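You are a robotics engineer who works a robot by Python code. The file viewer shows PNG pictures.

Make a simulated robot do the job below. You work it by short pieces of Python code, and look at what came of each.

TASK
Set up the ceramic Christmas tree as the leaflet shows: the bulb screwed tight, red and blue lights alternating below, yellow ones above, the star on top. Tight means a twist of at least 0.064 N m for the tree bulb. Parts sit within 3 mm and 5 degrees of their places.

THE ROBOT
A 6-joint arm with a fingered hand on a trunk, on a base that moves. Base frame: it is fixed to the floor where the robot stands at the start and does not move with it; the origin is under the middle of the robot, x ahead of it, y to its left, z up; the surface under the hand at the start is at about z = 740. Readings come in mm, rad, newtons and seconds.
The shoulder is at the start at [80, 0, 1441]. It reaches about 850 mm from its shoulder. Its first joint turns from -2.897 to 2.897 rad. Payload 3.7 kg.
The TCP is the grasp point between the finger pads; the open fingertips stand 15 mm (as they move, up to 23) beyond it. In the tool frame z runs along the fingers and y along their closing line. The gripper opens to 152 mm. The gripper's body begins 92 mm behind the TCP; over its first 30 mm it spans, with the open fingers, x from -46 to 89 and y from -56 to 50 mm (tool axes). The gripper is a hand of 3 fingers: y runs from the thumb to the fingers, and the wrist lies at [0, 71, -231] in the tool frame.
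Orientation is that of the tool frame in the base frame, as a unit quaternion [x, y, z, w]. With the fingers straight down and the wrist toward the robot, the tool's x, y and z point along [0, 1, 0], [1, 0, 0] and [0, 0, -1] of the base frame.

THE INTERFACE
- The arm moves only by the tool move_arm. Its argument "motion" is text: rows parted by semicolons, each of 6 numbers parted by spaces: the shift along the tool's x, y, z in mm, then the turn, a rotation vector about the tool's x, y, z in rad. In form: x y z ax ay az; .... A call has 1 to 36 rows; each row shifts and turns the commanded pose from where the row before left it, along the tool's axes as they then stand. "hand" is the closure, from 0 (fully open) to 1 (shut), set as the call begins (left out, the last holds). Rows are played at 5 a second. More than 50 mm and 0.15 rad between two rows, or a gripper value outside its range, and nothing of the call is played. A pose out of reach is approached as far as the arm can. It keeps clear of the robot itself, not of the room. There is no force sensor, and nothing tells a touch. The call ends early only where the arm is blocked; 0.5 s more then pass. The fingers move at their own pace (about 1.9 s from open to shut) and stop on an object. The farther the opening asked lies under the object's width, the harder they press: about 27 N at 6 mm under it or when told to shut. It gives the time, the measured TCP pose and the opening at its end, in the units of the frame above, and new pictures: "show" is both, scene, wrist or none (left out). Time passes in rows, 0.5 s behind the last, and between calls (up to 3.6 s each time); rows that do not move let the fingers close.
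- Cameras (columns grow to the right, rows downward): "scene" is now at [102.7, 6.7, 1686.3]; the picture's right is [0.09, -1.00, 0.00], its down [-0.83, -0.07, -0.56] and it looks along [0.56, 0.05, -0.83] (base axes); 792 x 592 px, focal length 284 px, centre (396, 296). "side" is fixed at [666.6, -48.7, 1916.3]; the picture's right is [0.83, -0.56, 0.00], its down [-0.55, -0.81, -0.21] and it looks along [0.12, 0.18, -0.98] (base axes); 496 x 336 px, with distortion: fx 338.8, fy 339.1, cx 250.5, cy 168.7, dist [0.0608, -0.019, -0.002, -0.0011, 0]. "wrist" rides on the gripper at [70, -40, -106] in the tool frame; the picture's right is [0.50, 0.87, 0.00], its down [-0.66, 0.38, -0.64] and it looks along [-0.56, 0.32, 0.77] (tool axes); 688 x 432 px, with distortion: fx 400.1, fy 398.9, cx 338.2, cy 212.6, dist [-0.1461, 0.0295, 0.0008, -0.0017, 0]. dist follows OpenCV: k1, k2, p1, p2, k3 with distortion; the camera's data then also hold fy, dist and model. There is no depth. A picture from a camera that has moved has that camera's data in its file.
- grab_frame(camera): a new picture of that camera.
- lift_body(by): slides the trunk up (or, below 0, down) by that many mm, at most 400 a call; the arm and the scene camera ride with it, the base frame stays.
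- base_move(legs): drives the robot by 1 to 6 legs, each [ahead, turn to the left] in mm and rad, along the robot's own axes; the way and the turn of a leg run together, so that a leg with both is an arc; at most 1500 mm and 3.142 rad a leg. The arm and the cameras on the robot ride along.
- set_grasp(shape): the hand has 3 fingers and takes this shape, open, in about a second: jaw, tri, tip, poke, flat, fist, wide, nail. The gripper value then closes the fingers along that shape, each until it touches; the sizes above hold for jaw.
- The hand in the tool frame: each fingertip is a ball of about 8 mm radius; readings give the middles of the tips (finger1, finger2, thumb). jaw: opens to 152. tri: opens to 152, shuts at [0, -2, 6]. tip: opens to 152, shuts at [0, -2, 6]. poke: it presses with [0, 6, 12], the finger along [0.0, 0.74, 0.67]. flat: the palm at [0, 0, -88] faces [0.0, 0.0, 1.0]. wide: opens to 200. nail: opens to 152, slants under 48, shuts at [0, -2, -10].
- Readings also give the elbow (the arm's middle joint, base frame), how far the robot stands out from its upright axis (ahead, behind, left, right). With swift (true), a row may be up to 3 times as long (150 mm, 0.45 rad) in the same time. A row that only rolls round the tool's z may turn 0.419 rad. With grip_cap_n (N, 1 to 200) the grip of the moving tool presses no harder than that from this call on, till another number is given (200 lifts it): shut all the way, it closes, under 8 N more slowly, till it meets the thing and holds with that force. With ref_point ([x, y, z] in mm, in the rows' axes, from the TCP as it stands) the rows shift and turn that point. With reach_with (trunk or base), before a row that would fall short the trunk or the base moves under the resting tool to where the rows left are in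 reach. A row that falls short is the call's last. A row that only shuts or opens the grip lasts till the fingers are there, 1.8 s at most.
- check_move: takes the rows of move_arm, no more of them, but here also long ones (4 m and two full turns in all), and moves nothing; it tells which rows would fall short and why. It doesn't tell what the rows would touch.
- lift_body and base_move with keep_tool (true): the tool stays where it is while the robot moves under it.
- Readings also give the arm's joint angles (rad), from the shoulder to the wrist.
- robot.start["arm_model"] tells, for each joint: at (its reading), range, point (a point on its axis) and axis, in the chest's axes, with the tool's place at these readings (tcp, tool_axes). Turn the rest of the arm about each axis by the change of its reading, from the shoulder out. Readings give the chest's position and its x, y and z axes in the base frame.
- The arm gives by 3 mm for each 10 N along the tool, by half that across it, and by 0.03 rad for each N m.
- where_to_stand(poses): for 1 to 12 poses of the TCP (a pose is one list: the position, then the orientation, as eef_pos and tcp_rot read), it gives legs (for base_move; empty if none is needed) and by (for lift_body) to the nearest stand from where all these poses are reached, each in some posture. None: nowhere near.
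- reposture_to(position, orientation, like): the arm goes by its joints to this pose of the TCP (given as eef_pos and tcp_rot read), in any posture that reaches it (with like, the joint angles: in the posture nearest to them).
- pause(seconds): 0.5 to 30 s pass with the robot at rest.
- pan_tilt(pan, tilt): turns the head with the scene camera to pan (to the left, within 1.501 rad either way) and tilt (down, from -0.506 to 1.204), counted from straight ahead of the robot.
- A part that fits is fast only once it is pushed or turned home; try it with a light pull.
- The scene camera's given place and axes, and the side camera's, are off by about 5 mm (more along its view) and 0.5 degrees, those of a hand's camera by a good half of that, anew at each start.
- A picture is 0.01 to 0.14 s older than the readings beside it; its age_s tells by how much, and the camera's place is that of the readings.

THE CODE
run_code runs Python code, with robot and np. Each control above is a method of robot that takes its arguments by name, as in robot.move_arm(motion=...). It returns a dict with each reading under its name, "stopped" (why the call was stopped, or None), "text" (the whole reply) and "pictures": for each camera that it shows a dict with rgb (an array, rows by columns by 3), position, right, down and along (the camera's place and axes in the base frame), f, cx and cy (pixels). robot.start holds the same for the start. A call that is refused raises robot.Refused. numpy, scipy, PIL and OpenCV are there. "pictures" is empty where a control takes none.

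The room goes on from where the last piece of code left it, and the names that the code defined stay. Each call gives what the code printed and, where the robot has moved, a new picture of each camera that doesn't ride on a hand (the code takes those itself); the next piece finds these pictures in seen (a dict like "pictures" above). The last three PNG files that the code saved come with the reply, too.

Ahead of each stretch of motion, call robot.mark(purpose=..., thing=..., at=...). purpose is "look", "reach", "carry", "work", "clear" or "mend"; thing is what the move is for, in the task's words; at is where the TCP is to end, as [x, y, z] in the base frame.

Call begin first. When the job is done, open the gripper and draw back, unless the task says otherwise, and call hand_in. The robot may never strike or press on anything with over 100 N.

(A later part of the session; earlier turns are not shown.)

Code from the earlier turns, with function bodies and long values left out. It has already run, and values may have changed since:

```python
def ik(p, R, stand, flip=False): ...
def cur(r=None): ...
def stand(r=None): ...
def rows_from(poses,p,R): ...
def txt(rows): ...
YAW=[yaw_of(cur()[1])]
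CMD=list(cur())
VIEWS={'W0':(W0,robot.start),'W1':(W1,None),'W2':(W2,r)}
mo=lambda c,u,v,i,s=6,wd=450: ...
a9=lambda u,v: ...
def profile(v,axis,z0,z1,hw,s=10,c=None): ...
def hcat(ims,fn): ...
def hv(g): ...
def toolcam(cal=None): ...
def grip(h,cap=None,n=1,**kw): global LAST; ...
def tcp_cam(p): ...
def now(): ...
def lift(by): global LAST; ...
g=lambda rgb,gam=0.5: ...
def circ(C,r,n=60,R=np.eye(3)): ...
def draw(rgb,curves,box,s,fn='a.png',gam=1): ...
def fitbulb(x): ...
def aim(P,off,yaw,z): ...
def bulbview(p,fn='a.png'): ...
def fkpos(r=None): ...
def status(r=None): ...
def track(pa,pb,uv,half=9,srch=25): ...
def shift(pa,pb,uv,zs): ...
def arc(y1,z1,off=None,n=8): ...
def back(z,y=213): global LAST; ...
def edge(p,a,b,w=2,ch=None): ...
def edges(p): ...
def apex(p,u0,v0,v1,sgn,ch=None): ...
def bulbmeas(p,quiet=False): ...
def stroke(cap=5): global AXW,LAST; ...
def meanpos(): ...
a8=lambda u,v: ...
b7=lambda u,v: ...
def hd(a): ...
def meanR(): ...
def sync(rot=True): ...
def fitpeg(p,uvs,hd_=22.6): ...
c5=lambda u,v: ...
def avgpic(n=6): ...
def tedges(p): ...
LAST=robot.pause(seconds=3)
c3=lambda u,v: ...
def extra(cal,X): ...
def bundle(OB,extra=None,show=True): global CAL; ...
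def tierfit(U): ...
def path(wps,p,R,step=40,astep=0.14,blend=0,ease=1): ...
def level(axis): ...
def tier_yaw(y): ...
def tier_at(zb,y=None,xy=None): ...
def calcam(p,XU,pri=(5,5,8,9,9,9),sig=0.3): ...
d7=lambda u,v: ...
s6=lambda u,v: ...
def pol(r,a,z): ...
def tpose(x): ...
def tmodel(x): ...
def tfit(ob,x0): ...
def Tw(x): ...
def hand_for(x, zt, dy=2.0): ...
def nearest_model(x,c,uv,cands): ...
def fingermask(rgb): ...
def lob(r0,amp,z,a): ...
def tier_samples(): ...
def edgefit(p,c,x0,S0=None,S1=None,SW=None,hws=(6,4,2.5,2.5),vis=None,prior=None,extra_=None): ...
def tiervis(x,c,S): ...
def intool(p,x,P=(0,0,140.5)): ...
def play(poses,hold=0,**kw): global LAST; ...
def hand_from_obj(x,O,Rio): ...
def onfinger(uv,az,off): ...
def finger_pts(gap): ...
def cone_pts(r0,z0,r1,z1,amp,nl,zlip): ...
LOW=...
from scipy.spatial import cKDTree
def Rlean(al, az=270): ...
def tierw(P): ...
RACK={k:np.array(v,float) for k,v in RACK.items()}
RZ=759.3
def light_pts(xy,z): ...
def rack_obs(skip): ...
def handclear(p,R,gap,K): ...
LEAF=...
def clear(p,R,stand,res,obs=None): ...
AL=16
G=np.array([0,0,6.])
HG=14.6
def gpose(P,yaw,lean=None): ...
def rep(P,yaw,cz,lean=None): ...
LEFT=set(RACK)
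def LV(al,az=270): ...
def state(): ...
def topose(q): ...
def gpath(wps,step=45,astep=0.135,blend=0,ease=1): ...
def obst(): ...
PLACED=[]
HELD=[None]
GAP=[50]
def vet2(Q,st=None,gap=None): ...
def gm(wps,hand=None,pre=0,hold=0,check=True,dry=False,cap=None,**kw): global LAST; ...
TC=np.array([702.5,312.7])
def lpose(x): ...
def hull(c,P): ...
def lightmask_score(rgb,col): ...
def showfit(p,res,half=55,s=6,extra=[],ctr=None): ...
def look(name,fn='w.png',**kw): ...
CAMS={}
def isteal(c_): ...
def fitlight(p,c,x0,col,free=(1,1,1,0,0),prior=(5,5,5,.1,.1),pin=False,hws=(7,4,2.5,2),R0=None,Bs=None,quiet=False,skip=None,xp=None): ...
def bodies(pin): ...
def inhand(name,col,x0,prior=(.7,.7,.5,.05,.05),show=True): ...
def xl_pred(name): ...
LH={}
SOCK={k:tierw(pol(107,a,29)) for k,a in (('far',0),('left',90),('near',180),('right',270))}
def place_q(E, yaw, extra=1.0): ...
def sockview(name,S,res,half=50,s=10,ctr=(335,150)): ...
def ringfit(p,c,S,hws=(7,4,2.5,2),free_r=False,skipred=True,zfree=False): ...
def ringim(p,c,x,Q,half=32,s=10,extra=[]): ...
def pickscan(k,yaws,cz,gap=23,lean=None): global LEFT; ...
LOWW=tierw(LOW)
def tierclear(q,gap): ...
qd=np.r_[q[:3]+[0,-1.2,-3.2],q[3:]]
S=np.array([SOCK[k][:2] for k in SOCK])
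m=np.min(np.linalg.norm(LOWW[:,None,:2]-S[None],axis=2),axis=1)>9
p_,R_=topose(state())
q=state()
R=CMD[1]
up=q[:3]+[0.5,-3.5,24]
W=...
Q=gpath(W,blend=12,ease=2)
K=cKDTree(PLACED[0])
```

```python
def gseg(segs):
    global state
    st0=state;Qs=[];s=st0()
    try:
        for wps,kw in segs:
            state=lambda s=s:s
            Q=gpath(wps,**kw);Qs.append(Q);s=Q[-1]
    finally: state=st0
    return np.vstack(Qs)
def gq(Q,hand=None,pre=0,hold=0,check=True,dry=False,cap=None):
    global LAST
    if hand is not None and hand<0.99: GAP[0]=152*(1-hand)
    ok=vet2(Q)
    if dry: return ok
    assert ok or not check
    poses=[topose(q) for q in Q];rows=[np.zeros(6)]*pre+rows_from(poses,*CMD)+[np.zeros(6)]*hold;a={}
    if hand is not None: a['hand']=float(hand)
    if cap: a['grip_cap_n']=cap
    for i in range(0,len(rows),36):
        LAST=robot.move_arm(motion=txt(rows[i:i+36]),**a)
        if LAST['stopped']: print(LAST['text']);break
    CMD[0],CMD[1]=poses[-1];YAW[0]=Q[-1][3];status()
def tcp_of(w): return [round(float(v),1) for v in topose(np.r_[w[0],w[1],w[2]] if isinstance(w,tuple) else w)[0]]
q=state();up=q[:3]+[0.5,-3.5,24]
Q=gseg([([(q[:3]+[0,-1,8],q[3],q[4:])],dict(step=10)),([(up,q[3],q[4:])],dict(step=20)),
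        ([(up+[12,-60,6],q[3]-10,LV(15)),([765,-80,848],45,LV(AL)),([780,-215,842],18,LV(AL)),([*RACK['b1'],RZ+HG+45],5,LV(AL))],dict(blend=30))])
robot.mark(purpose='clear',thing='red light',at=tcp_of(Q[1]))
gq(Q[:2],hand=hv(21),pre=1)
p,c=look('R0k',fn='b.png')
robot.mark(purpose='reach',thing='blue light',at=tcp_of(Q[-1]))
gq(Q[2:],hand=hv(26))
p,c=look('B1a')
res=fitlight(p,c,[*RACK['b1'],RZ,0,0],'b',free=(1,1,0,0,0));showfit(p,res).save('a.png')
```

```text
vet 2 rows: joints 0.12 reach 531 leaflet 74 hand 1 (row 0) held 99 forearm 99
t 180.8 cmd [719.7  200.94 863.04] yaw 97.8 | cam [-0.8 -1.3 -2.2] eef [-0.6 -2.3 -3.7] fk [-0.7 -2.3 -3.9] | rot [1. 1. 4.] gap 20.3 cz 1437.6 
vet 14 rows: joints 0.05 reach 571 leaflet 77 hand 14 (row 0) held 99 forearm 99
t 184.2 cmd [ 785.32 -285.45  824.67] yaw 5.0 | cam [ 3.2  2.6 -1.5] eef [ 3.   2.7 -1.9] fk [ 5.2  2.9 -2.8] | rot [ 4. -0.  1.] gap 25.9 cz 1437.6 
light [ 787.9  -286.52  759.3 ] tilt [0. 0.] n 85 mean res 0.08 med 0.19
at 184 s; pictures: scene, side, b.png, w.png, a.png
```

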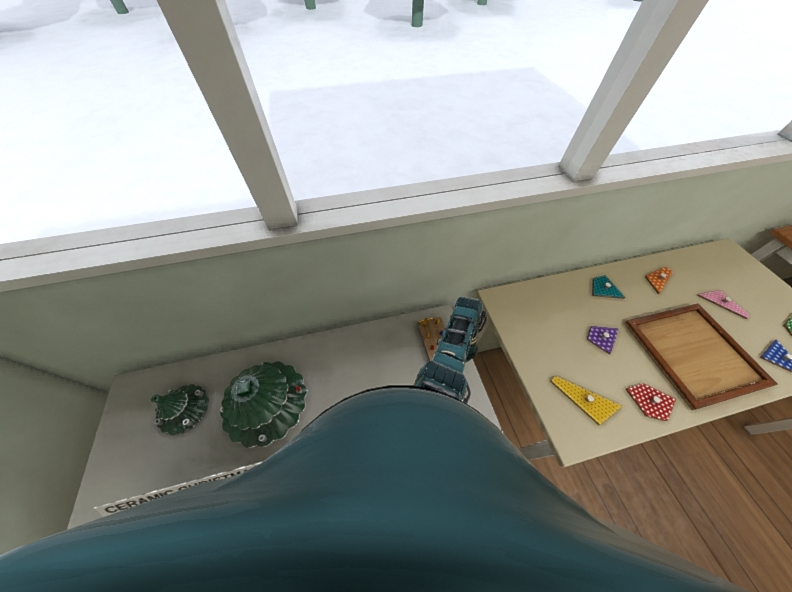

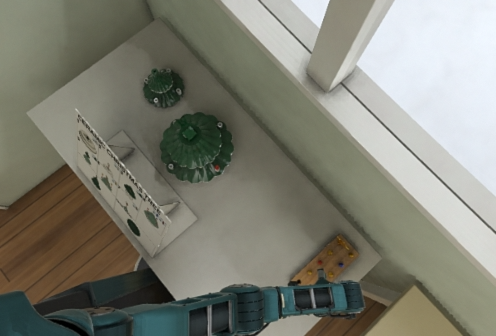

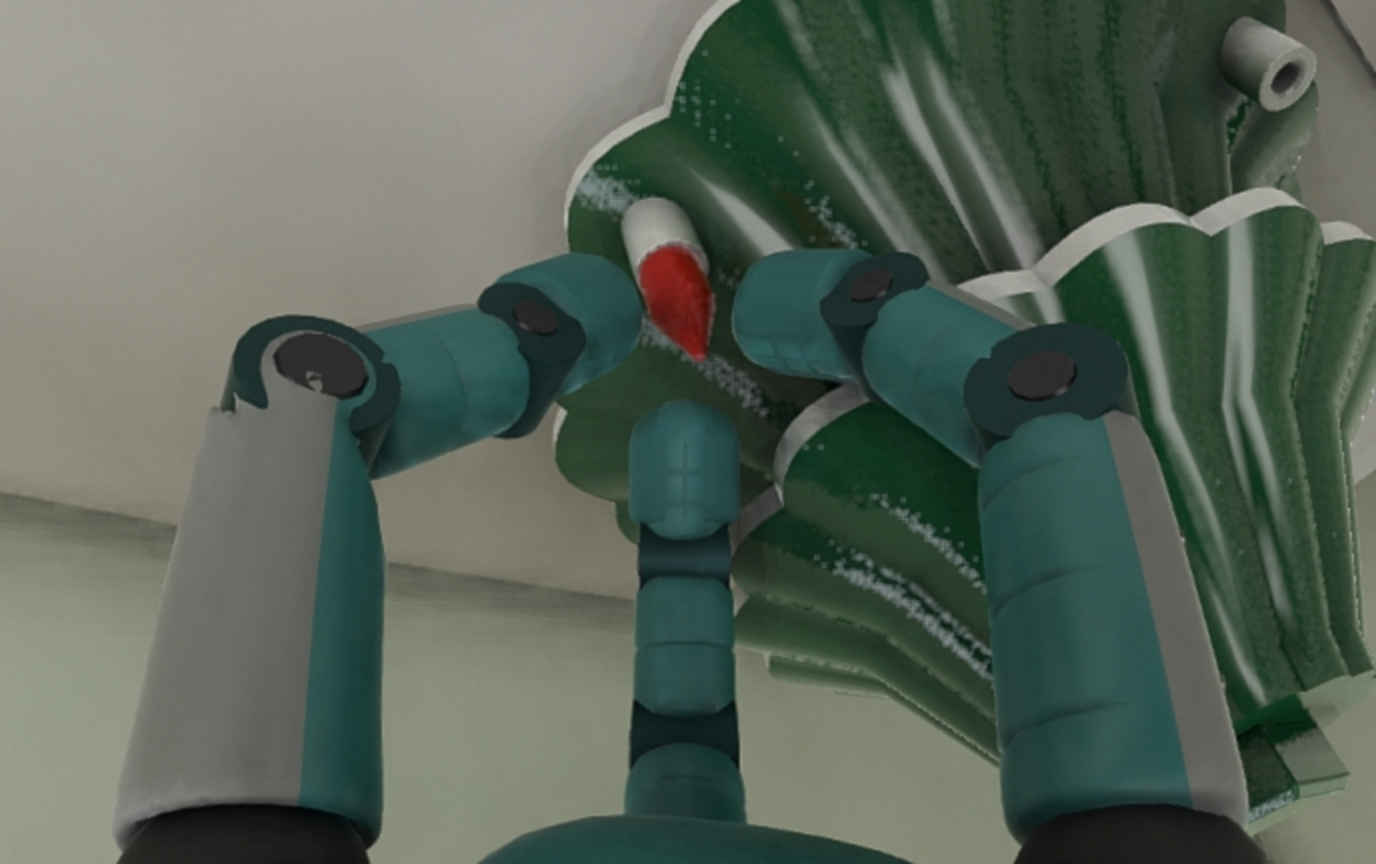

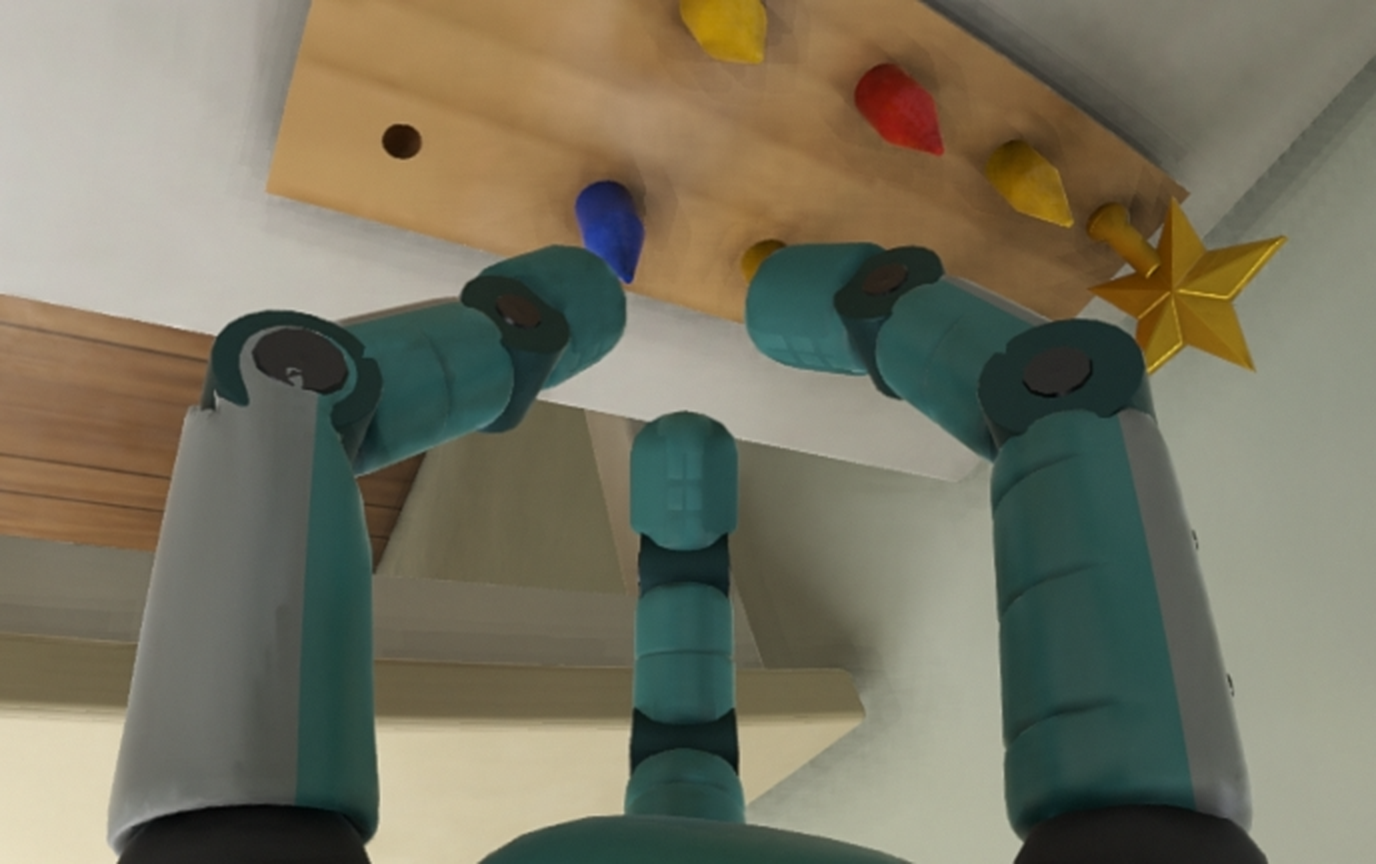

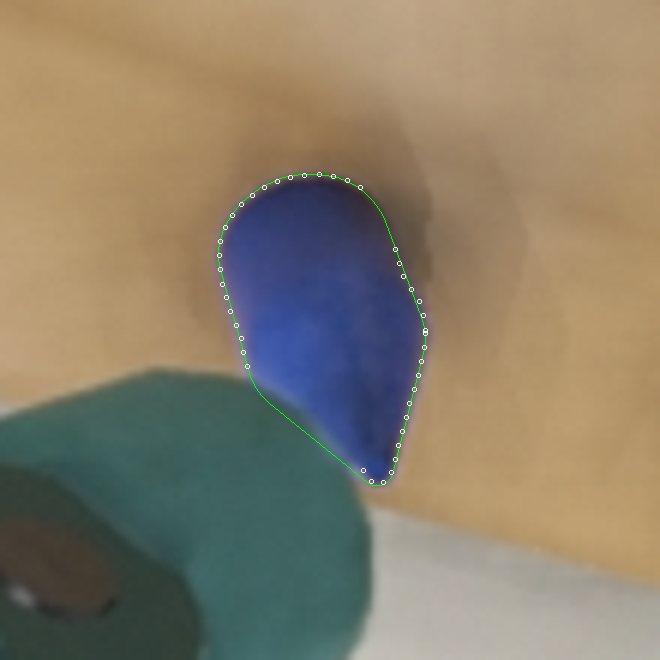

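```python
def chk(name,col,S,fn=None):
    p=VIEWS[name][0];c=CAMS[name][0];r=fitlight(p,c,[*S,0,0],col,free=(1,1,1,1,1),prior=(3,3,1.5,.2,.2))
    if fn: showfit(p,r).save(fn)
    return r
chk('R0k','r',[718.6,206.2,819.8],'b.png')
def down_on(k,xy,yaw,name,col,lean=None,hg=None):
    LEFT.discard(k);sync();lean=LV(AL) if lean is None else lean;hg=hg or HG
    w=([xy[0],xy[1],RZ+hg],yaw,lean);robot.mark(purpose='reach',thing={'r':'red','b':'blue','y':'yellow'}[col]+' light',at=tcp_of(w))
    gm([w],hand=hv(23),step=14,check=False)
    p,c=look(name);r=fitlight(p,c,[xy[0],xy[1],RZ,0,0],col,free=(1,1,0,0,0));showfit(p,r).save('a.png')
    Gm_=CAMS[name][1]+CAMS[name][2]@G;print('G now',Gm_,'off',r[0][:3]+[0,0,hg]-Gm_);return r[0][:3]+[0,0,hg]-Gm_
d=down_on('b1',res[0][:2],5,'B1b','b')
```

```text
light [720.29 207.04 817.84] tilt [ 2.22 -2.2 ] n 114 mean res 0.05 med 0.44
vet 5 rows: joints 0.32 reach 602 leaflet 245 hand 15 (row 4) held 99 forearm 99
t 185.6 cmd [ 786.25 -286.66  779.67] yaw 5.0 | cam [-2.2 -2.5  1.8] eef [-1.3 -2.2  0.7] fk [-0.7 -2.2  0.4] | rot [-4.  1.  1.] gap 23.6 cz 1437.7 
light [ 787.55 -286.61  759.3 ] tilt [0. 0.] n 119 mean res 0.38 med 0.50
G now [ 786.51 -288.87  774.9 ] off [ 1.05  2.26 -1.  ]
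at 186 s; pictures: scene, side, b.png, w.png, a.png
```

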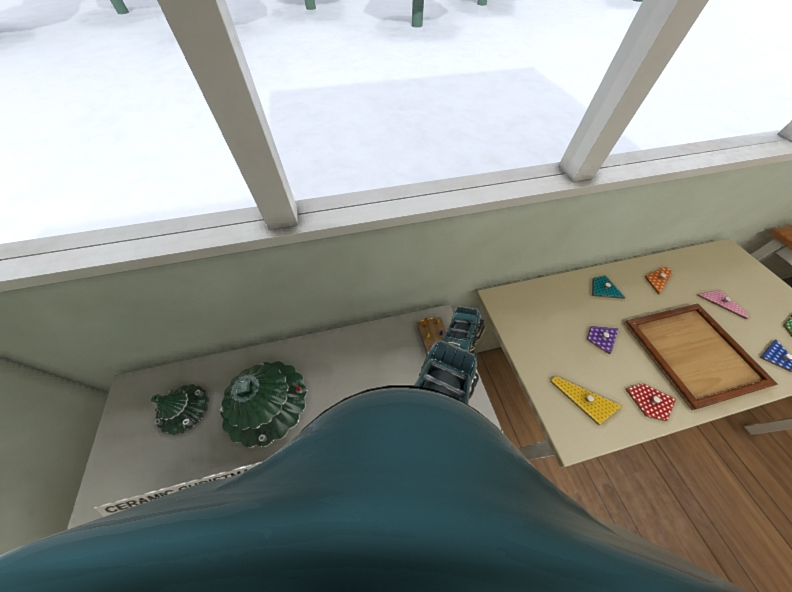

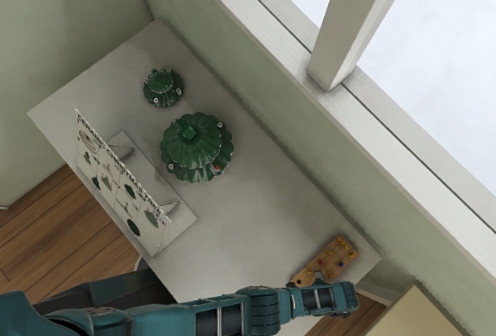

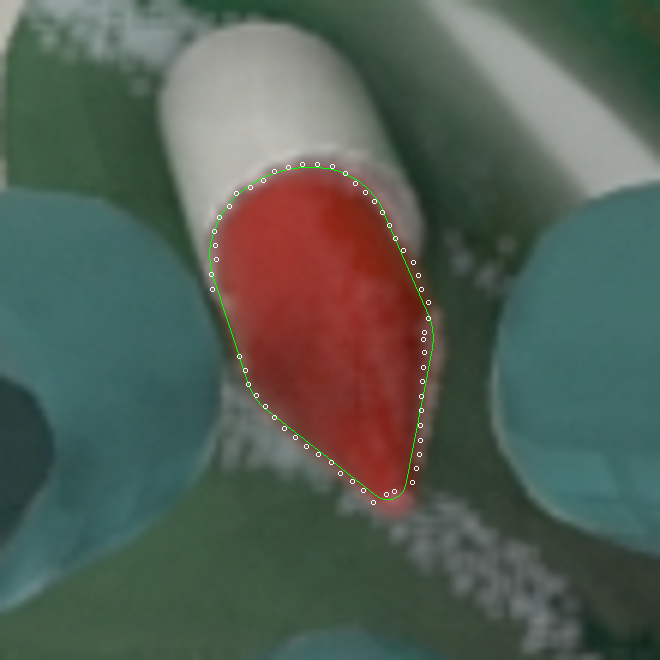

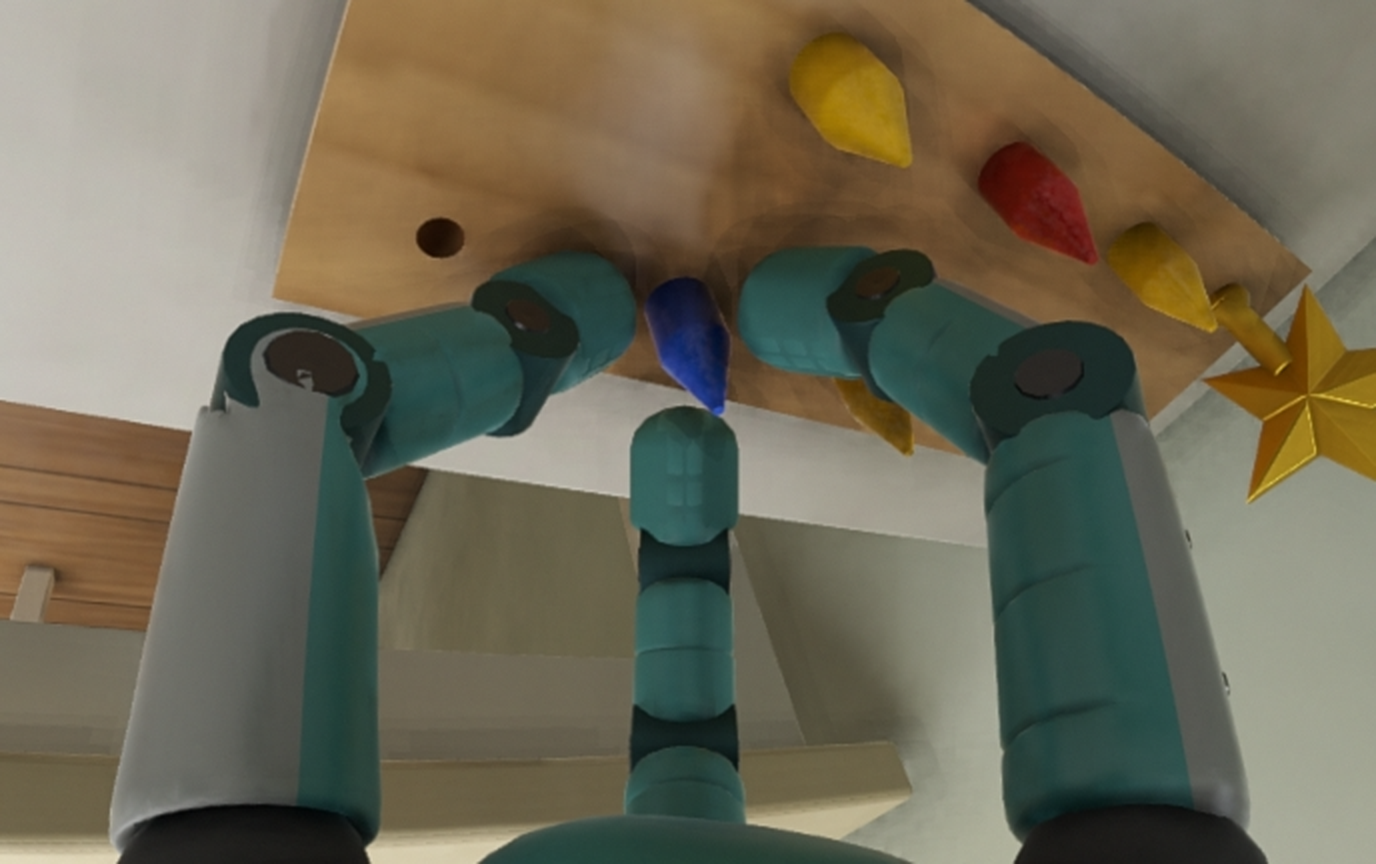

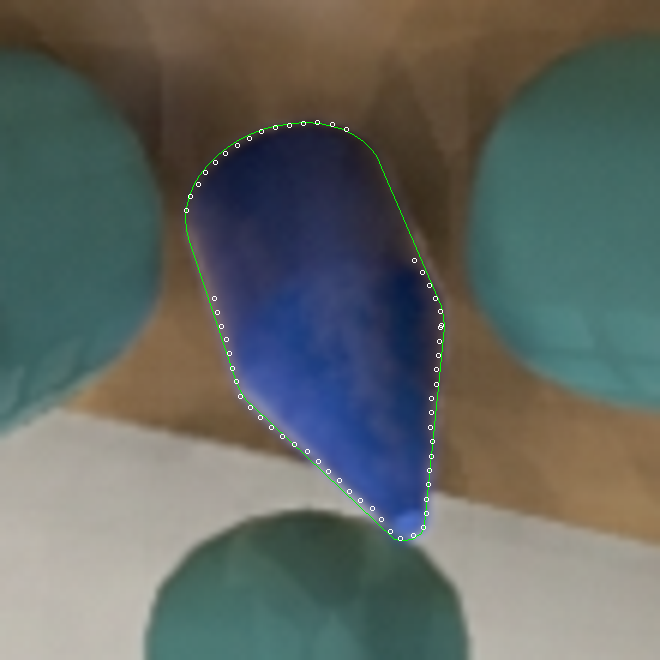

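```python
def take(d,name,col,rise=40):
    nm={'r':'red','b':'blue','y':'yellow'}[col]+' light'
    sync(False);q=state();w=(q[:3]+d,q[3],q[4:]);robot.mark(purpose='reach',thing=nm,at=tcp_of(w))
    gm([w],hand=1,cap=7,hold=4,check=False);GAP[0]=10
    assert LAST['finger_gap']>7
    sync(False);q=state()
    Q=gseg([([(q[:3]+[0,0,14],q[3],q[4:])],dict(step=7.1)),([(q[:3]+[0,0,rise],q[3],q[4:])],dict(step=14))])
    robot.mark(purpose='carry',thing=nm,at=tcp_of(Q[-1]));gq(Q,check=False,cap=12)
    p,c=look(name);r=inhand(name,col,xl_pred(name),prior=(1,1,1,.06,.06));showfit(p,r).save('a.png');return r
LH['O']=np.array([-0.8,-2.9,20.1]);LH['A']=np.array([0,0.245,-0.9695])
r=take(d,'B1c','b')
```

```text
vet 1 rows: joints 0.45 reach 603 leaflet 278 hand 15 (row 0) held 99 forearm 99
t 186.7 cmd [ 785.91 -286.73  779.67] yaw 5.0 | cam [-0.7 -2.2 -0.7] eef [-0.7  0.3 -1.9] fk [ 1.2 -1.  -1.1] | rot [-4.  1.  2.] gap 9.7 cz 1437.5 
vet 4 rows: joints 0.32 reach 598 leaflet 245 hand 20 (row 0) held 99 forearm 99
t 187.9 cmd [ 785.85 -287.69  818.43] yaw 5.0 | cam [-0.8 -0.6  0.4] eef [-0.7 -0.9 -2.3] fk [-0.  -0.3 -1.9] | rot [-5.  1.  2.] gap 9.3 cz 1437.6 
light [ 788.66 -287.98  796.83] tilt [-0.77 -1.95] n 73 mean res 0.01 med 0.19
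in tool: base [ 0.11 -2.38 20.46] axis [ 0.01  0.24 -0.97] pin end [-0.03 -5.3  32.1 ] lean 14.1
at 188 s; pictures: scene, side, w.png, a.png
```

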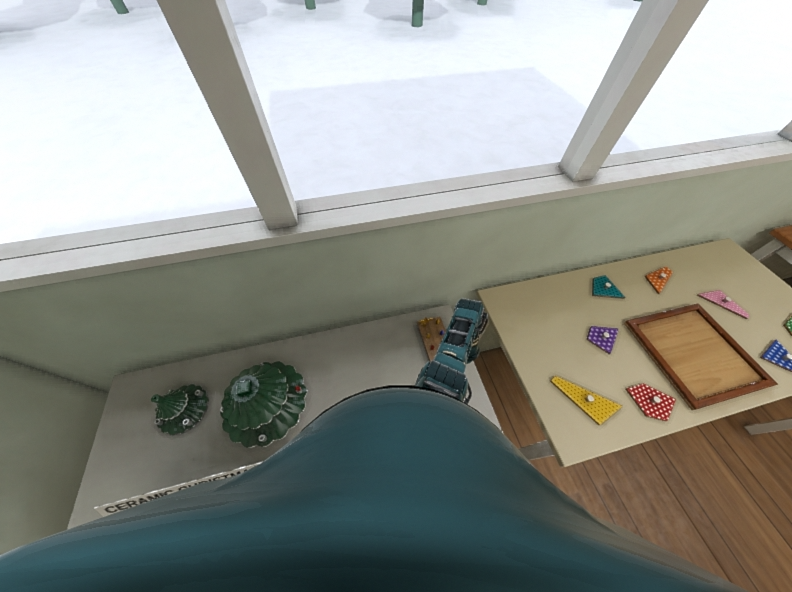

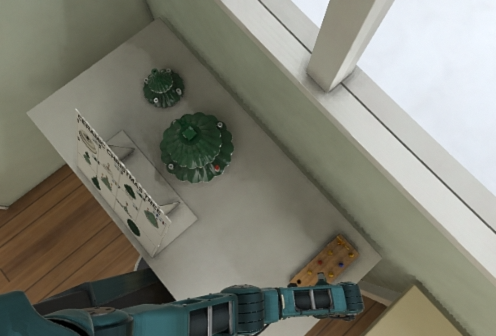

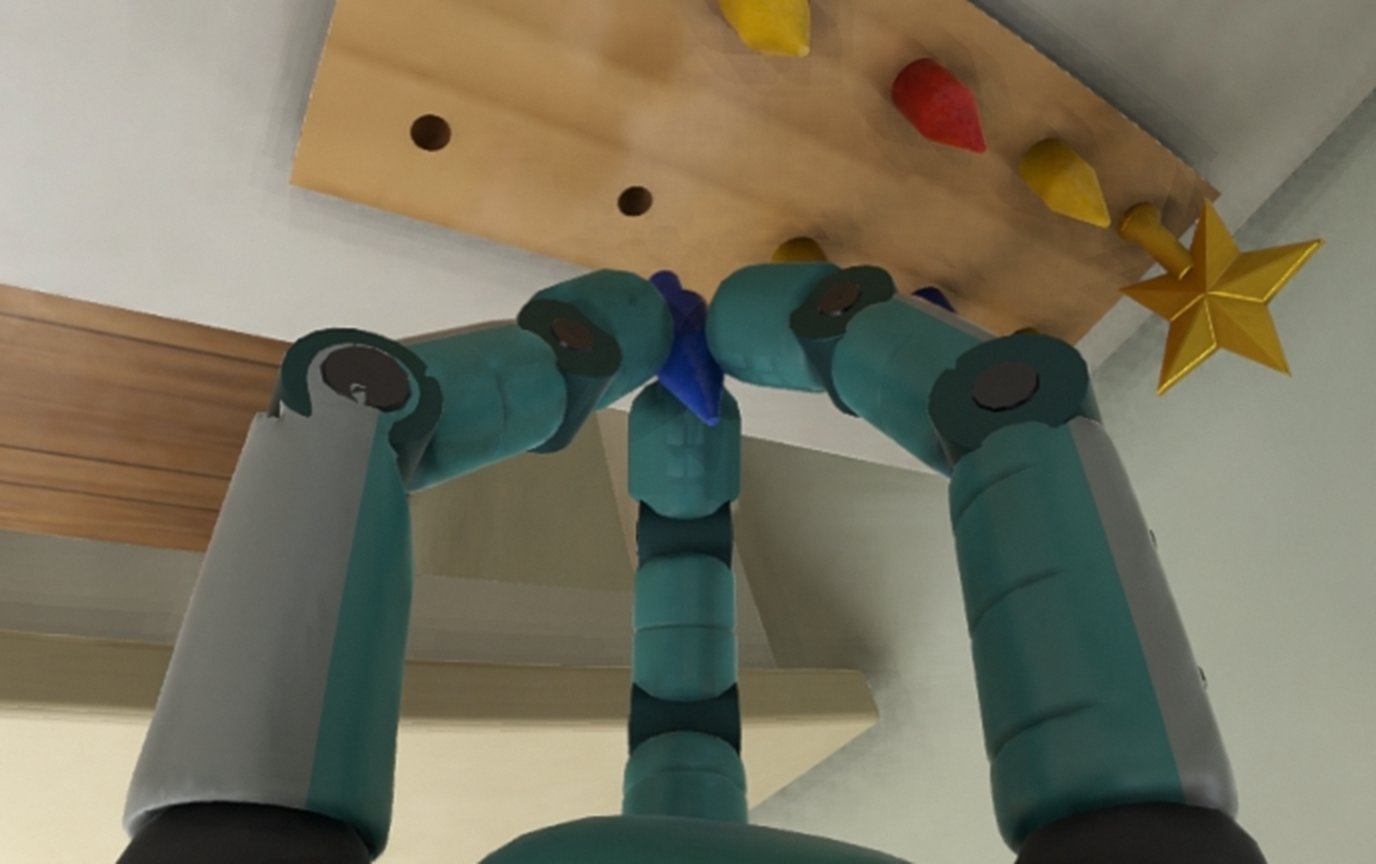

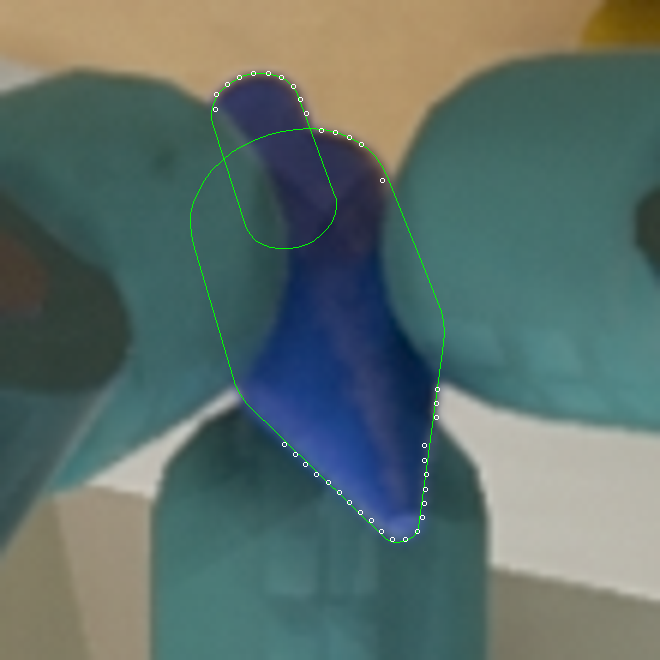

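```python
NEAR=np.array([597.5,297.6,819.8])
def scan(E,yaw,cz,hs=(-12,0,8,20,35,60),extra=1.0,lean=None):
    st=(*stand()[:3],cz);out=[]
    for h in hs:
        P,y,rv=place_q(E+[0,0,h],yaw,extra)
        if lean is not None: rv=lean
        q=np.r_[P,y,rv];p,R=topose(q);r=ik(p,R,st)
        out.append('x' if r is None else '%d: m%.2f c%.0f t%.1f'%(h,r[3],clear(p,R,st,r),tierclear(q,10)))
    return ' | '.join(out)
for cz in (1455,1475):
    for yaw in (-12,0,7.85,16,28): print(cz,yaw,scan(NEAR,yaw,cz))
```

```text
1455 -12 -12: m0.41 c20 t-8.0 | 0: m0.36 c17 t-5.0 | 8: m0.33 c13 t-3.4 | 20: m0.29 c8 t-0.9 | 35: m0.24 c5 t8.2 | 60: m0.15 c9 t24.1
1455 0 -12: m0.33 c20 t-2.7 | 0: m0.28 c16 t-1.0 | 8: m0.25 c12 t0.3 | 20: m0.21 c7 t1.2 | 35: m0.15 c4 t10.0 | 60: m0.07 c8 t25.8
1455 7.85 -12: m0.28 c20 t0.4 | 0: m0.23 c16 t2.0 | 8: m0.20 c12 t2.3 | 20: m0.16 c7 t2.7 | 35: m0.10 c4 t11.3 | 60: m0.02 c-2 t27.0
1455 16 -12: m0.23 c20 t-3.0 | 0: m0.19 c14 t-1.6 | 8: m0.15 c10 t0.9 | 20: m0.11 c4 t1.5 | 35: m0.05 c-4 t10.1 | 60: m-0.03 c-9 t25.8
1455 28 -12: m0.17 c12 t-8.9 | 0: m0.13 c6 t-5.9 | 8: m0.09 c1 t-2.9 | 20: m0.05 c-5 t-0.9 | 35: m-0.01 c-11 t8.2 | 60: m-0.10 c-13 t24.0
1475 -12 -12: m0.49 c20 t-8.0 | 0: m0.44 c17 t-5.0 | 8: m0.41 c13 t-3.4 | 20: m0.36 c8 t-0.9 | 35: m0.31 c5 t8.2 | 60: m0.22 c9 t24.1
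1475 0 -12: m0.41 c20 t-2.7 | 0: m0.36 c16 t-1.0 | 8: m0.33 c12 t0.3 | 20: m0.28 c7 t1.2 | 35: m0.23 c4 t10.0 | 60: m0.14 c8 t25.8
1475 7.85 -12: m0.36 c20 t0.4 | 0: m0.31 c16 t2.0 | 8: m0.28 c12 t2.3 | 20: m0.23 c7 t2.7 | 35: m0.18 c4 t11.3 | 60: m0.09 c-2 t27.0
1475 16 -12: m0.32 c20 t-3.0 | 0: m0.27 c14 t-1.6 | 8: m0.23 c10 t0.9 | 20: m0.19 c4 t1.5 | 35: m0.13 c-4 t10.1 | 60: m0.04 c-9 t25.8
1475 28 -12: m0.26 c12 t-8.9 | 0: m0.21 c6 t-5.9 | 8: m0.17 c1 t-2.9 | 20: m0.13 c-5 t-0.9 | 35: m0.07 c-11 t8.2 | 60: m-0.03 c-13 t24.0
at 188 s; pictures: none, as the robot has not moved
```

```python
_fp0=finger_pts
import functools
@functools.lru_cache(None)
def finger_pts(gap):
    a=np.linspace(0,2*np.pi,32,endpoint=False)
    ring=[np.c_[42*np.cos(a),45*np.sin(a),z+0*a,6+0*a] for z in (-94,-106,-124,-136)]
    return np.vstack([_fp0(gap)]+ring)
for cz in (1475,):
    print(cz,scan(NEAR,7.85,cz,hs=(-12,-6,0,4,8,12,20,35,60,80)))
    for al in (12,10,8,5): print(al,scan(NEAR,7.85,cz,hs=(0,8,12,20,27,35,45,60,80),lean=LV(al)))
print(LEAF.shape,LEAF[:,2].max())
```

```text
1475 -12: m0.36 c20 t0.4 | -6: m0.34 c18 t1.5 | 0: m0.31 c15 t2.0 | 4: m0.30 c13 t2.7 | 8: m0.28 c12 t2.3 | 12: m0.26 c9 t2.1 | 20: m0.23 c6 t2.7 | 35: m0.18 c2 t11.3 | 60: m0.09 c-2 t27.0 | 80: m0.02 c12 t39.7
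12 0: m0.29 c19 t0.8 | 8: m0.25 c15 t2.1 | 12: m0.24 c14 t2.0 | 20: m0.21 c9 t2.5 | 27: m0.18 c8 t5.8 | 35: m0.15 c7 t10.9 | 45: m0.11 c3 t17.2 | 60: m0.06 c5 t26.7 | 80: m-0.01 c16 t39.4
10 0: m0.27 c22 t0.1 | 8: m0.24 c18 t1.9 | 12: m0.22 c15 t1.9 | 20: m0.19 c12 t2.4 | 27: m0.16 c12 t5.6 | 35: m0.13 c10 t10.7 | 45: m0.10 c7 t17.0 | 60: m0.04 c9 t26.5 | 80: m-0.02 c19 t39.2
8 0: m0.26 c25 t-0.7 | 8: m0.23 c20 t1.7 | 12: m0.21 c19 t1.8 | 20: m0.18 c17 t2.3 | 27: m0.15 c16 t5.5 | 35: m0.12 c12 t10.6 | 45: m0.08 c10 t16.8 | 60: m0.03 c13 t26.3 | 80: m-0.04 c21 t39.0
5 0: m0.25 c29 t-1.9 | 8: m0.21 c26 t1.0 | 12: m0.19 c24 t1.6 | 20: m0.16 c23 t2.2 | 27: m0.13 c20 t5.2 | 35: m0.10 c17 t10.3 | 45: m0.07 c16 t16.6 | 60: m0.01 c20 t26.1 | 80: m-0.05 c25 t38.8
(1218, 3) 1002.0000000000001
at 188 s; pictures: none, as the robot has not moved
```

```python
from scipy.optimize import minimize, differential_evolution
import time
S_=np.array([SOCK[k][:2] for k in SOCK])
def pathcost(N,st,K,gap,held,n=6,verbose=False,wt=2.0,last_t=0):
    # N: nodes; returns the worst margin along straight legs
    out=[]
    for a,b in zip(N[:-1],N[1:]):
        for t in np.arange(n)/n:
            q=a*(1-t)+b*t;p,R=topose(q);r=ik(p,R,st)
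            if r is None: return -100
            dist=np.linalg.norm(q[:3]-N[-1][:3])
            cl=clear(p,R,st,r);ct=handclear(p,R,gap,K);ch=K.query(held@R.T+p)[0].min()-3 if held is not None else 99
            need=min(2+dist*.25,12)
            out.append((cl,ct,ch,r[3]*150,need))
            if verbose: print(q[:4].round(0),'lean %.0f'%np.degrees(np.linalg.norm(q[4:])),'leaf %.0f tier %.1f held %.0f j %.2f'%(cl,ct,ch,r[3]))
    o=np.array(out);M=np.c_[o[:,0],12+wt*(o[:,1]-o[:,4]),12+wt*(o[:,2]-o[:,4]),o[:,3]]
    return -np.log(np.exp(-M/1.5).sum())*1.5
Kall=cKDTree(np.vstack([LOWW]+PLACED));st=(*stand()[:3],1475)
P,y,rv=place_q(NEAR+[0,0,9],7.85,-1.5);qf=np.r_[P,y,rv];print(qf)
q0=np.r_[690,40,868,8,LV(14)]
def nodes(v): return np.array([q0,np.r_[v[0:4],v[4]/100,v[5]/100,0],np.r_[v[6:10],v[10]/100,v[11]/100,0],qf])
v0=np.r_[625,200,868,12,-15,0, 598,275,866,10,-15,0]
t0=time.time()
s=minimize(lambda v:-pathcost(nodes(v),st,Kall,10,HELD[0])+.002*np.sum((v-v0)**2)/10,v0,method='Powell',options=dict(maxfev=2500,xtol=.3,ftol=1e-3))
print(time.time()-t0,s.fun,s.x);pathcost(nodes(s.x),st,Kall,10,HELD[0],verbose=True)
```

```text
[597.04 297.25 855.43   7.85  -0.22   0.01   0.  ]
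27.060975313186646 10.994704164160497 [623.67 200.49 859.58   6.82 -35.31   3.27 594.27 273.63 867.57  10.76 -15.3    0.31]
[690.  40. 868.   8.] lean 14 leaf 69 tier 132.1 held 154 j -0.07
[679.  67. 867.   8.] lean 15 leaf 59 tier 111.1 held 129 j -0.04
[668.  93. 865.   8.] lean 16 leaf 52 tier 92.3 held 103 j 0.00
[657. 120. 864.   7.] lean 17 leaf 39 tier 70.5 held 80 j 0.05
[646. 147. 862.   7.] lean 18 leaf 31 tier 50.7 held 60 j 0.09
[635. 174. 861.   7.] lean 19 leaf 24 tier 33.1 held 46 j 0.14
[624. 200. 860.   7.] lean 20 leaf 16 tier 18.1 held 29 j 0.20
[619. 213. 861.   7.] lean 18 leaf 15 tier 14.6 held 25 j 0.17
[614. 225. 862.   8.] lean 16 leaf 14 tier 11.3 held 23 j 0.15
[609. 237. 864.   9.] lean 15 leaf 12 tier 7.1 held 22 j 0.14
[604. 249. 865.   9.] lean 13 leaf 11 tier 5.8 held 19 j 0.13
[599. 261. 866.  10.] lean 11 leaf 10 tier 7.9 held 20 j 0.12
[594. 274. 868.  11.] lean 9 leaf 11 tier 7.7 held 23 j 0.11
[595. 278. 866.  10.] lean 9 leaf 10 tier 5.3 held 20 j 0.14
[595. 282. 864.  10.] lean 10 leaf 11 tier 3.3 held 17 j 0.16
[596. 285. 862.   9.] lean 11 leaf 12 tier 1.8 held 13 j 0.18
[596. 289. 859.   9.] lean 11 leaf 13 tier 0.9 held 10 j 0.21
[597. 293. 857.   8.] lean 12 leaf 15 tier 0.8 held 7 j 0.23
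at 188 s; pictures: none, as the robot has not moved
```

```python
sync();qs=state()+[0,0,38,0,0,0,0];print(qs)
def nodes(v): return np.array([qs,np.r_[v[0:4],v[4]/100,v[5]/100,0],np.r_[v[6:10],v[10]/100,v[11]/100,0],np.r_[v[12:16],v[16]/100,v[17]/100,0],np.r_[v[18],297.3,v[19],7.85,v[20]/100,0,0],qf])
v0=np.r_[770,-20,850,5,-28,0, 665,170,858,0,-28,0, 606,245,874,5,-13,0, 595,875,-10]
Kall=obst()
s=minimize(lambda v:-pathcost(nodes(v),st,Kall,10,HELD[0],n=4)+.002*np.sum((v-v0)**2)/10,v0,method='Powell',options=dict(maxfev=2500,xtol=.3,ftol=1e-3))
print(s.fun,s.x);pathcost(nodes(s.x),st,Kall,10,HELD[0],verbose=True,n=5)
```

```text
[ 640.45 -169.88  954.99   -1.49   -0.65   -0.34    0.  ]
-15.567177643670746 [769.9  -20.59 844.74   7.95 -45.15   0.62 658.57 160.06 874.71  -7.72 -39.59   8.63 582.23 263.14 879.6  -16.48   9.31  10.47 566.46 854.09  23.03]
[ 640. -170.  955.   -1.] lean 42 leaf 162 tier 217.0 held 199 j 0.25
[ 666. -140.  933.    0.] lean 38 leaf 145 tier 195.0 held 179 j 0.20
[ 692. -110.  911.    2.] lean 34 leaf 135 tier 180.7 held 171 j 0.17
[718. -80. 889.   4.] lean 31 leaf 133 tier 176.9 held 175 j 0.17
[744. -50. 867.   6.] lean 28 leaf 141 tier 182.0 held 190 j 0.19
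[770. -21. 845.   8.] lean 26 leaf 144 tier 173.8 held 211 j 0.23
[748.  16. 851.   5.] lean 25 leaf 124 tier 148.8 held 175 j 0.20
[725.  52. 857.   2.] lean 25 leaf 100 tier 118.8 held 138 j 0.18
[703.  88. 863.  -1.] lean 24 leaf 75 tier 89.7 held 105 j 0.18
[681. 124. 869.  -5.] lean 24 leaf 50 tier 67.3 held 78 j 0.19
[659. 160. 875.  -8.] lean 23 leaf 32 tier 44.4 held 55 j 0.23
[643. 181. 876.  -9.] lean 18 leaf 28 tier 33.6 held 47 j 0.19
[628. 201. 877. -11.] lean 13 leaf 27 tier 23.6 held 38 j 0.17
[613. 222. 878. -13.] lean 8 leaf 27 tier 19.3 held 36 j 0.17
[597. 243. 879. -15.] lean 6 leaf 25 tier 17.3 held 35 j 0.18
[582. 263. 880. -16.] lean 8 leaf 23 tier 21.6 held 44 j 0.21
[579. 270. 875. -12.] lean 8 leaf 26 tier 17.9 held 43 j 0.17
[576. 277. 869.  -7.] lean 9 leaf 29 tier 15.9 held 41 j 0.15
[573. 284. 864.  -2.] lean 10 leaf 33 tier 15.8 held 39 j 0.14
[570. 290. 859.   3.] lean 12 leaf 33 tier 18.8 held 38 j 0.16
[566. 297. 854.   8.] lean 13 leaf 31 tier 19.1 held 37 j 0.20
[573. 297. 854.   8.] lean 8 leaf 28 tier 16.8 held 30 j 0.19
[579. 297. 855.   8.] lean 3 leaf 25 tier 13.7 held 24 j 0.18
[585. 297. 855.   8.] lean 2 leaf 21 tier 10.1 held 17 j 0.20
[591. 297. 855.   8.] lean 7 leaf 17 tier 6.5 held 11 j 0.22
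at 188 s; pictures: none, as the robot has not moved
```

```python
print(now()[0],cur()[0],fkpos()[0])
import types
def gnames(f,seen_=None):
    out=set()
    def rec(co):
        out.update(co.co_names)
        for k in co.co_consts:
            if isinstance(k,types.CodeType): rec(k)
    rec(f.__code__);return out
used={}
for n_,f in list(globals().items()):
    if isinstance(f,types.FunctionType) and f.__globals__ is globals():
        for u in gnames(f):
            if u in globals() and not callable(globals()[u]) and not isinstance(globals()[u],types.ModuleType): used.setdefault(u,[]).append(n_)
print({k:v[:3] for k,v in used.items()})
```

```text
[ 785.02 -288.26  818.84] [ 785.2 -288.6  816.1] [ 340.66   73.02 1129.48]
{'T': ['Rc', 'fk', 'Rdown'], 'AX': ['fk'], 'q0': ['fk'], 'T0': ['fk'], 'TA': ['fk'], 'PT': ['fk'], 'SH': ['ik', 'clear'], 'EL': ['ik'], 'a1': ['ik'], 'WT': ['ik'], 'a2': ['ik'], 'L2': ['ik'], 'Rz0': ['ik'], 'RG': ['ik'], 'L1': ['ik'], 'LEAF': ['clear'], 'KF': ['clear'], 'TREE': ['socket_ok', 'tier_at'], 'LAST': ['cur', 'stand', 'status'], 'r_': ['rows_from', 'path', 'bundle'], 'EASE': ['path'], 'YAW': ['path', 'status', 'go'], 'RT': ['path', 'tier_yaw', 'tier_at'], 'CMD': ['status', 'go', 'sync'], 'robot': ['go', 'wpic', 'grip'], 'VIEWS': ['wpic', 'bundle', 'cam'], 'CAL': ['fix', 'bundle', 'cam'], 'PTS': ['bundle'], 'x': ['bundle', 'shift', 'bulbmeas'], 'DV': ['bundle', 'cam'], 'W0': ['toolcam'], 'CT_R': ['toolcam', 'tcp_cam'], 'CT_p': ['toolcam', 'tcp_cam'], 'tc': ['fitbulb', 'tierfit', 'onfinger'], 'SO': ['bulbview', 'bulbmeas'], 'BOFF': ['bulbview', 'arc'], 'AXW': ['arc', 'stroke'], 'XB': ['bulbmeas'], 'NB': ['bulbmeas'], 'B1': ['bulbmeas'], 'SEG': ['edges'], 'BS': ['stroke'], 'LT': ['fitpeg'], 'TSEG': ['tedges'], 'XT': ['tierfit'], 'FACE0': ['tierfit'],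 'PEG0': ['tierfit'], 'HOLE0': ['tierfit'], 'FACE': ['tier_yaw'], 'HOLE': ['tier_at'], 'YP': ['tier_at'], 'PEGC': ['tier_samples'], 'TS0': ['edgefit'], 'TS1': ['edgefit'], 'TSW': ['edgefit'], 'TC': ['tierw'], 'TZ': ['tierw'], 'TY': ['tierw'], 'RACK': ['rack_obs', 'obst', 'pickscan'], 'LEFT': ['rack_obs', 'obst', 'pickscan'], 'RZ': ['rack_obs', 'obst', 'pickscan'], 'STARP': ['rack_obs', 'obst', 'pickscan'], 'AL': ['gpose', 'down_on'], 'G': ['gpose', 'state', 'topose'], 'PLACED': ['obst'], 'LOW': ['obst'], 'STARIN': ['obst', 'pickscan'], 'GAP': ['vet2', 'gm', 'gq'], 'HELD': ['vet2', 'inhand'], 'BODY': ['bodies'], 'CAMS': ['look', 'inhand', 'xl_pred'], 'LH': ['inhand', 'xl_pred', 'place_q'], 'SR': ['ringfit'], 'HG': ['pickscan', 'down_on'], 'LOWW': ['tierclear'], 'SOCK': ['tierclear'], 'qf': ['nodes'], 'qs': ['nodes']}
at 188 s; pictures: none, as the robot has not moved
```

```python
q0=np.array(robot.start['arm_model']['at'])
print(now()[0],cur()[0],fkpos()[0])
_sync0=sync
def sync(rot=True):
    P_=np.array([now()[0],cur()[0],fkpos()[0]]);assert np.ptp(P_,axis=0).max()<7,P_
    _sync0(rot)
YAW[0]=5;sync();qs=state()+[0,0,38,0,0,0,0];print(qs)
def nodes(v): return np.array([qs,np.r_[v[0:4],v[4]/100,0,0],np.r_[v[5:9],v[9]/100,0,0],np.r_[v[10:14],v[14]/100,0,0],np.r_[v[15],297.3,v[16],7.85,v[17]/100,0,0],qf])
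v0=np.r_[770,-20,850,5,-28, 660,165,865,0,-28, 597,245,875,0,-10, 588,868,-8]
bd=[(740,790),(-40,0),(845,860),(-5,10),(-30,-24),(640,680),(150,180),(855,880),(-10,10),(-30,-20),(585,610),(235,260),(865,885),(-10,10),(-15,-5),(584,597),(862,880),(-16,-5)]
s=minimize(lambda v:-pathcost(nodes(v),st,Kall,10,HELD[0],n=4)+.002*np.sum((v-v0)**2),v0,method='Powell',bounds=bd,options=dict(maxfev=1800,xtol=.3,ftol=1e-3))
print(s.fun,s.x);pathcost(nodes(s.x),st,Kall,10,HELD[0],verbose=True,n=5)
```

```text
[ 785.02 -288.26  818.84] [ 785.2 -288.6  816.1] [ 785.83 -288.02  816.55]
[ 786.99 -288.17  849.39    5.14   -0.28   -0.     -0.  ]
-10.369616539587758 [776.99 -16.94 845.2   -4.8  -29.89 659.91 164.54 857.88  -8.61 -29.89 591.66 244.57 878.3   -7.65  -6.45 585.06 862.07  -5.13]
[ 787. -288.  849.    5.] lean 16 leaf 264 tier 64.2 held 52 j 0.32
[ 785. -234.  849.    3.] lean 16 leaf 223 tier 47.4 held 32 j 0.22
[ 783. -180.  848.    1.] lean 16 leaf 193 tier 65.8 held 61 j 0.15
[ 781. -125.  847.   -1.] lean 17 leaf 173 tier 104.4 held 110 j 0.11
[779. -71. 846.  -3.] lean 17 leaf 159 tier 147.6 held 161 j 0.10
[777. -17. 845.  -5.] lean 17 leaf 148 tier 155.2 held 213 j 0.11
[754.  19. 848.  -6.] lean 17 leaf 135 tier 130.1 held 173 j 0.10
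[730.  56. 850.  -6.] lean 17 leaf 118 tier 105.6 held 134 j 0.10
[707.  92. 853.  -7.] lean 17 leaf 90 tier 79.7 held 99 j 0.11
[683. 128. 855.  -8.] lean 17 leaf 68 tier 52.8 held 69 j 0.14
[660. 165. 858.  -9.] lean 17 leaf 50 tier 28.6 held 42 j 0.18
[646. 181. 862.  -8.] lean 14 leaf 41 tier 21.5 held 39 j 0.16
[633. 197. 866.  -8.] lean 12 leaf 34 tier 16.9 held 35 j 0.14
[619. 213. 870.  -8.] lean 9 leaf 28 tier 14.8 held 33 j 0.12
[605. 229. 874.  -8.] lean 6 leaf 23 tier 16.4 held 37 j 0.12
[592. 245. 878.  -8.] lean 4 leaf 17 tier 20.0 held 40 j 0.12
[590. 255. 875.  -5.] lean 4 leaf 17 tier 16.8 held 36 j 0.12
[589. 266. 872.  -1.] lean 3 leaf 18 tier 14.0 held 33 j 0.13
[588. 276. 869.   2.] lean 3 leaf 18 tier 10.2 held 29 j 0.14
[586. 287. 865.   5.] lean 3 leaf 18 tier 9.5 held 25 j 0.15
[585. 297. 862.   8.] lean 3 leaf 18 tier 11.5 held 22 j 0.17
[587. 297. 861.   8.] lean 5 leaf 16 tier 9.5 held 18 j 0.18
[590. 297. 859.   8.] lean 7 leaf 15 tier 7.5 held 15 j 0.20
[592. 297. 858.   8.] lean 9 leaf 14 tier 5.4 held 12 j 0.22
[595. 297. 857.   8.] lean 11 leaf 15 tier 3.2 held 8 j 0.24
at 188 s; pictures: none, as the robot has not moved
```

```python
N=nodes(s.x)
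robot.mark(purpose='carry',thing='blue light',at=tcp_of(N[4]))
lift(36);sync()
wp=lambda n:(n[:3],n[3],n[4:])
Q=gseg([([wp(N[1]),wp(N[2])],dict(blend=60,step=42,ease=0)),([wp(N[3]),wp(N[4])],dict(blend=12,step=22,astep=.07,ease=0))])
Q=np.vstack([(state()*2+Q[0])/3,Q])
gq(Q)
p,c=look('B1d')
r=inhand('B1d','b',xl_pred('B1d'))
x,Qr=ringfit(p,c,NEAR);ringim(p,c,x,Qr).save('a.png')
```

```text
t 189.0 cmd [ 785.35 -288.29  853.16] yaw 5.0 | cam [0.9 0.4 0.3] eef [ 0.3 -0.2 -1.3] fk [-0.1 -0.7 -0.4] | rot [ 1.  1. -0.] gap 9.7 cz 1472.4 
vet 22 rows: joints 0.09 reach 571 leaflet 18 hand 9 (row 20) held 25 forearm 99
t 194.0 cmd [584.75 297.26 868.06] yaw 7.8 | cam [-0.5  0.3  2.5] eef [-1.4  0.   1. ] fk [-0.8 -0.8  1. ] | rot [ 0. -3.  3.] gap 9.8 cz 1472.5 
light [582.72 296.97 847.78] tilt [-2.46 11.61] n 76 mean res 0.38 med 0.75
in tool: base [ 0.02 -2.33 21.7 ] axis [ 0.01  0.26 -0.97] pin end [-0.14 -5.42 33.29] lean 15.0
ring [597.76 295.8  819.8    8.     3.8 ] n [np.int64(26), np.int64(43), np.int64(6)] med res 0.78
at 194 s; pictures: scene, side, w.png, a.png
```

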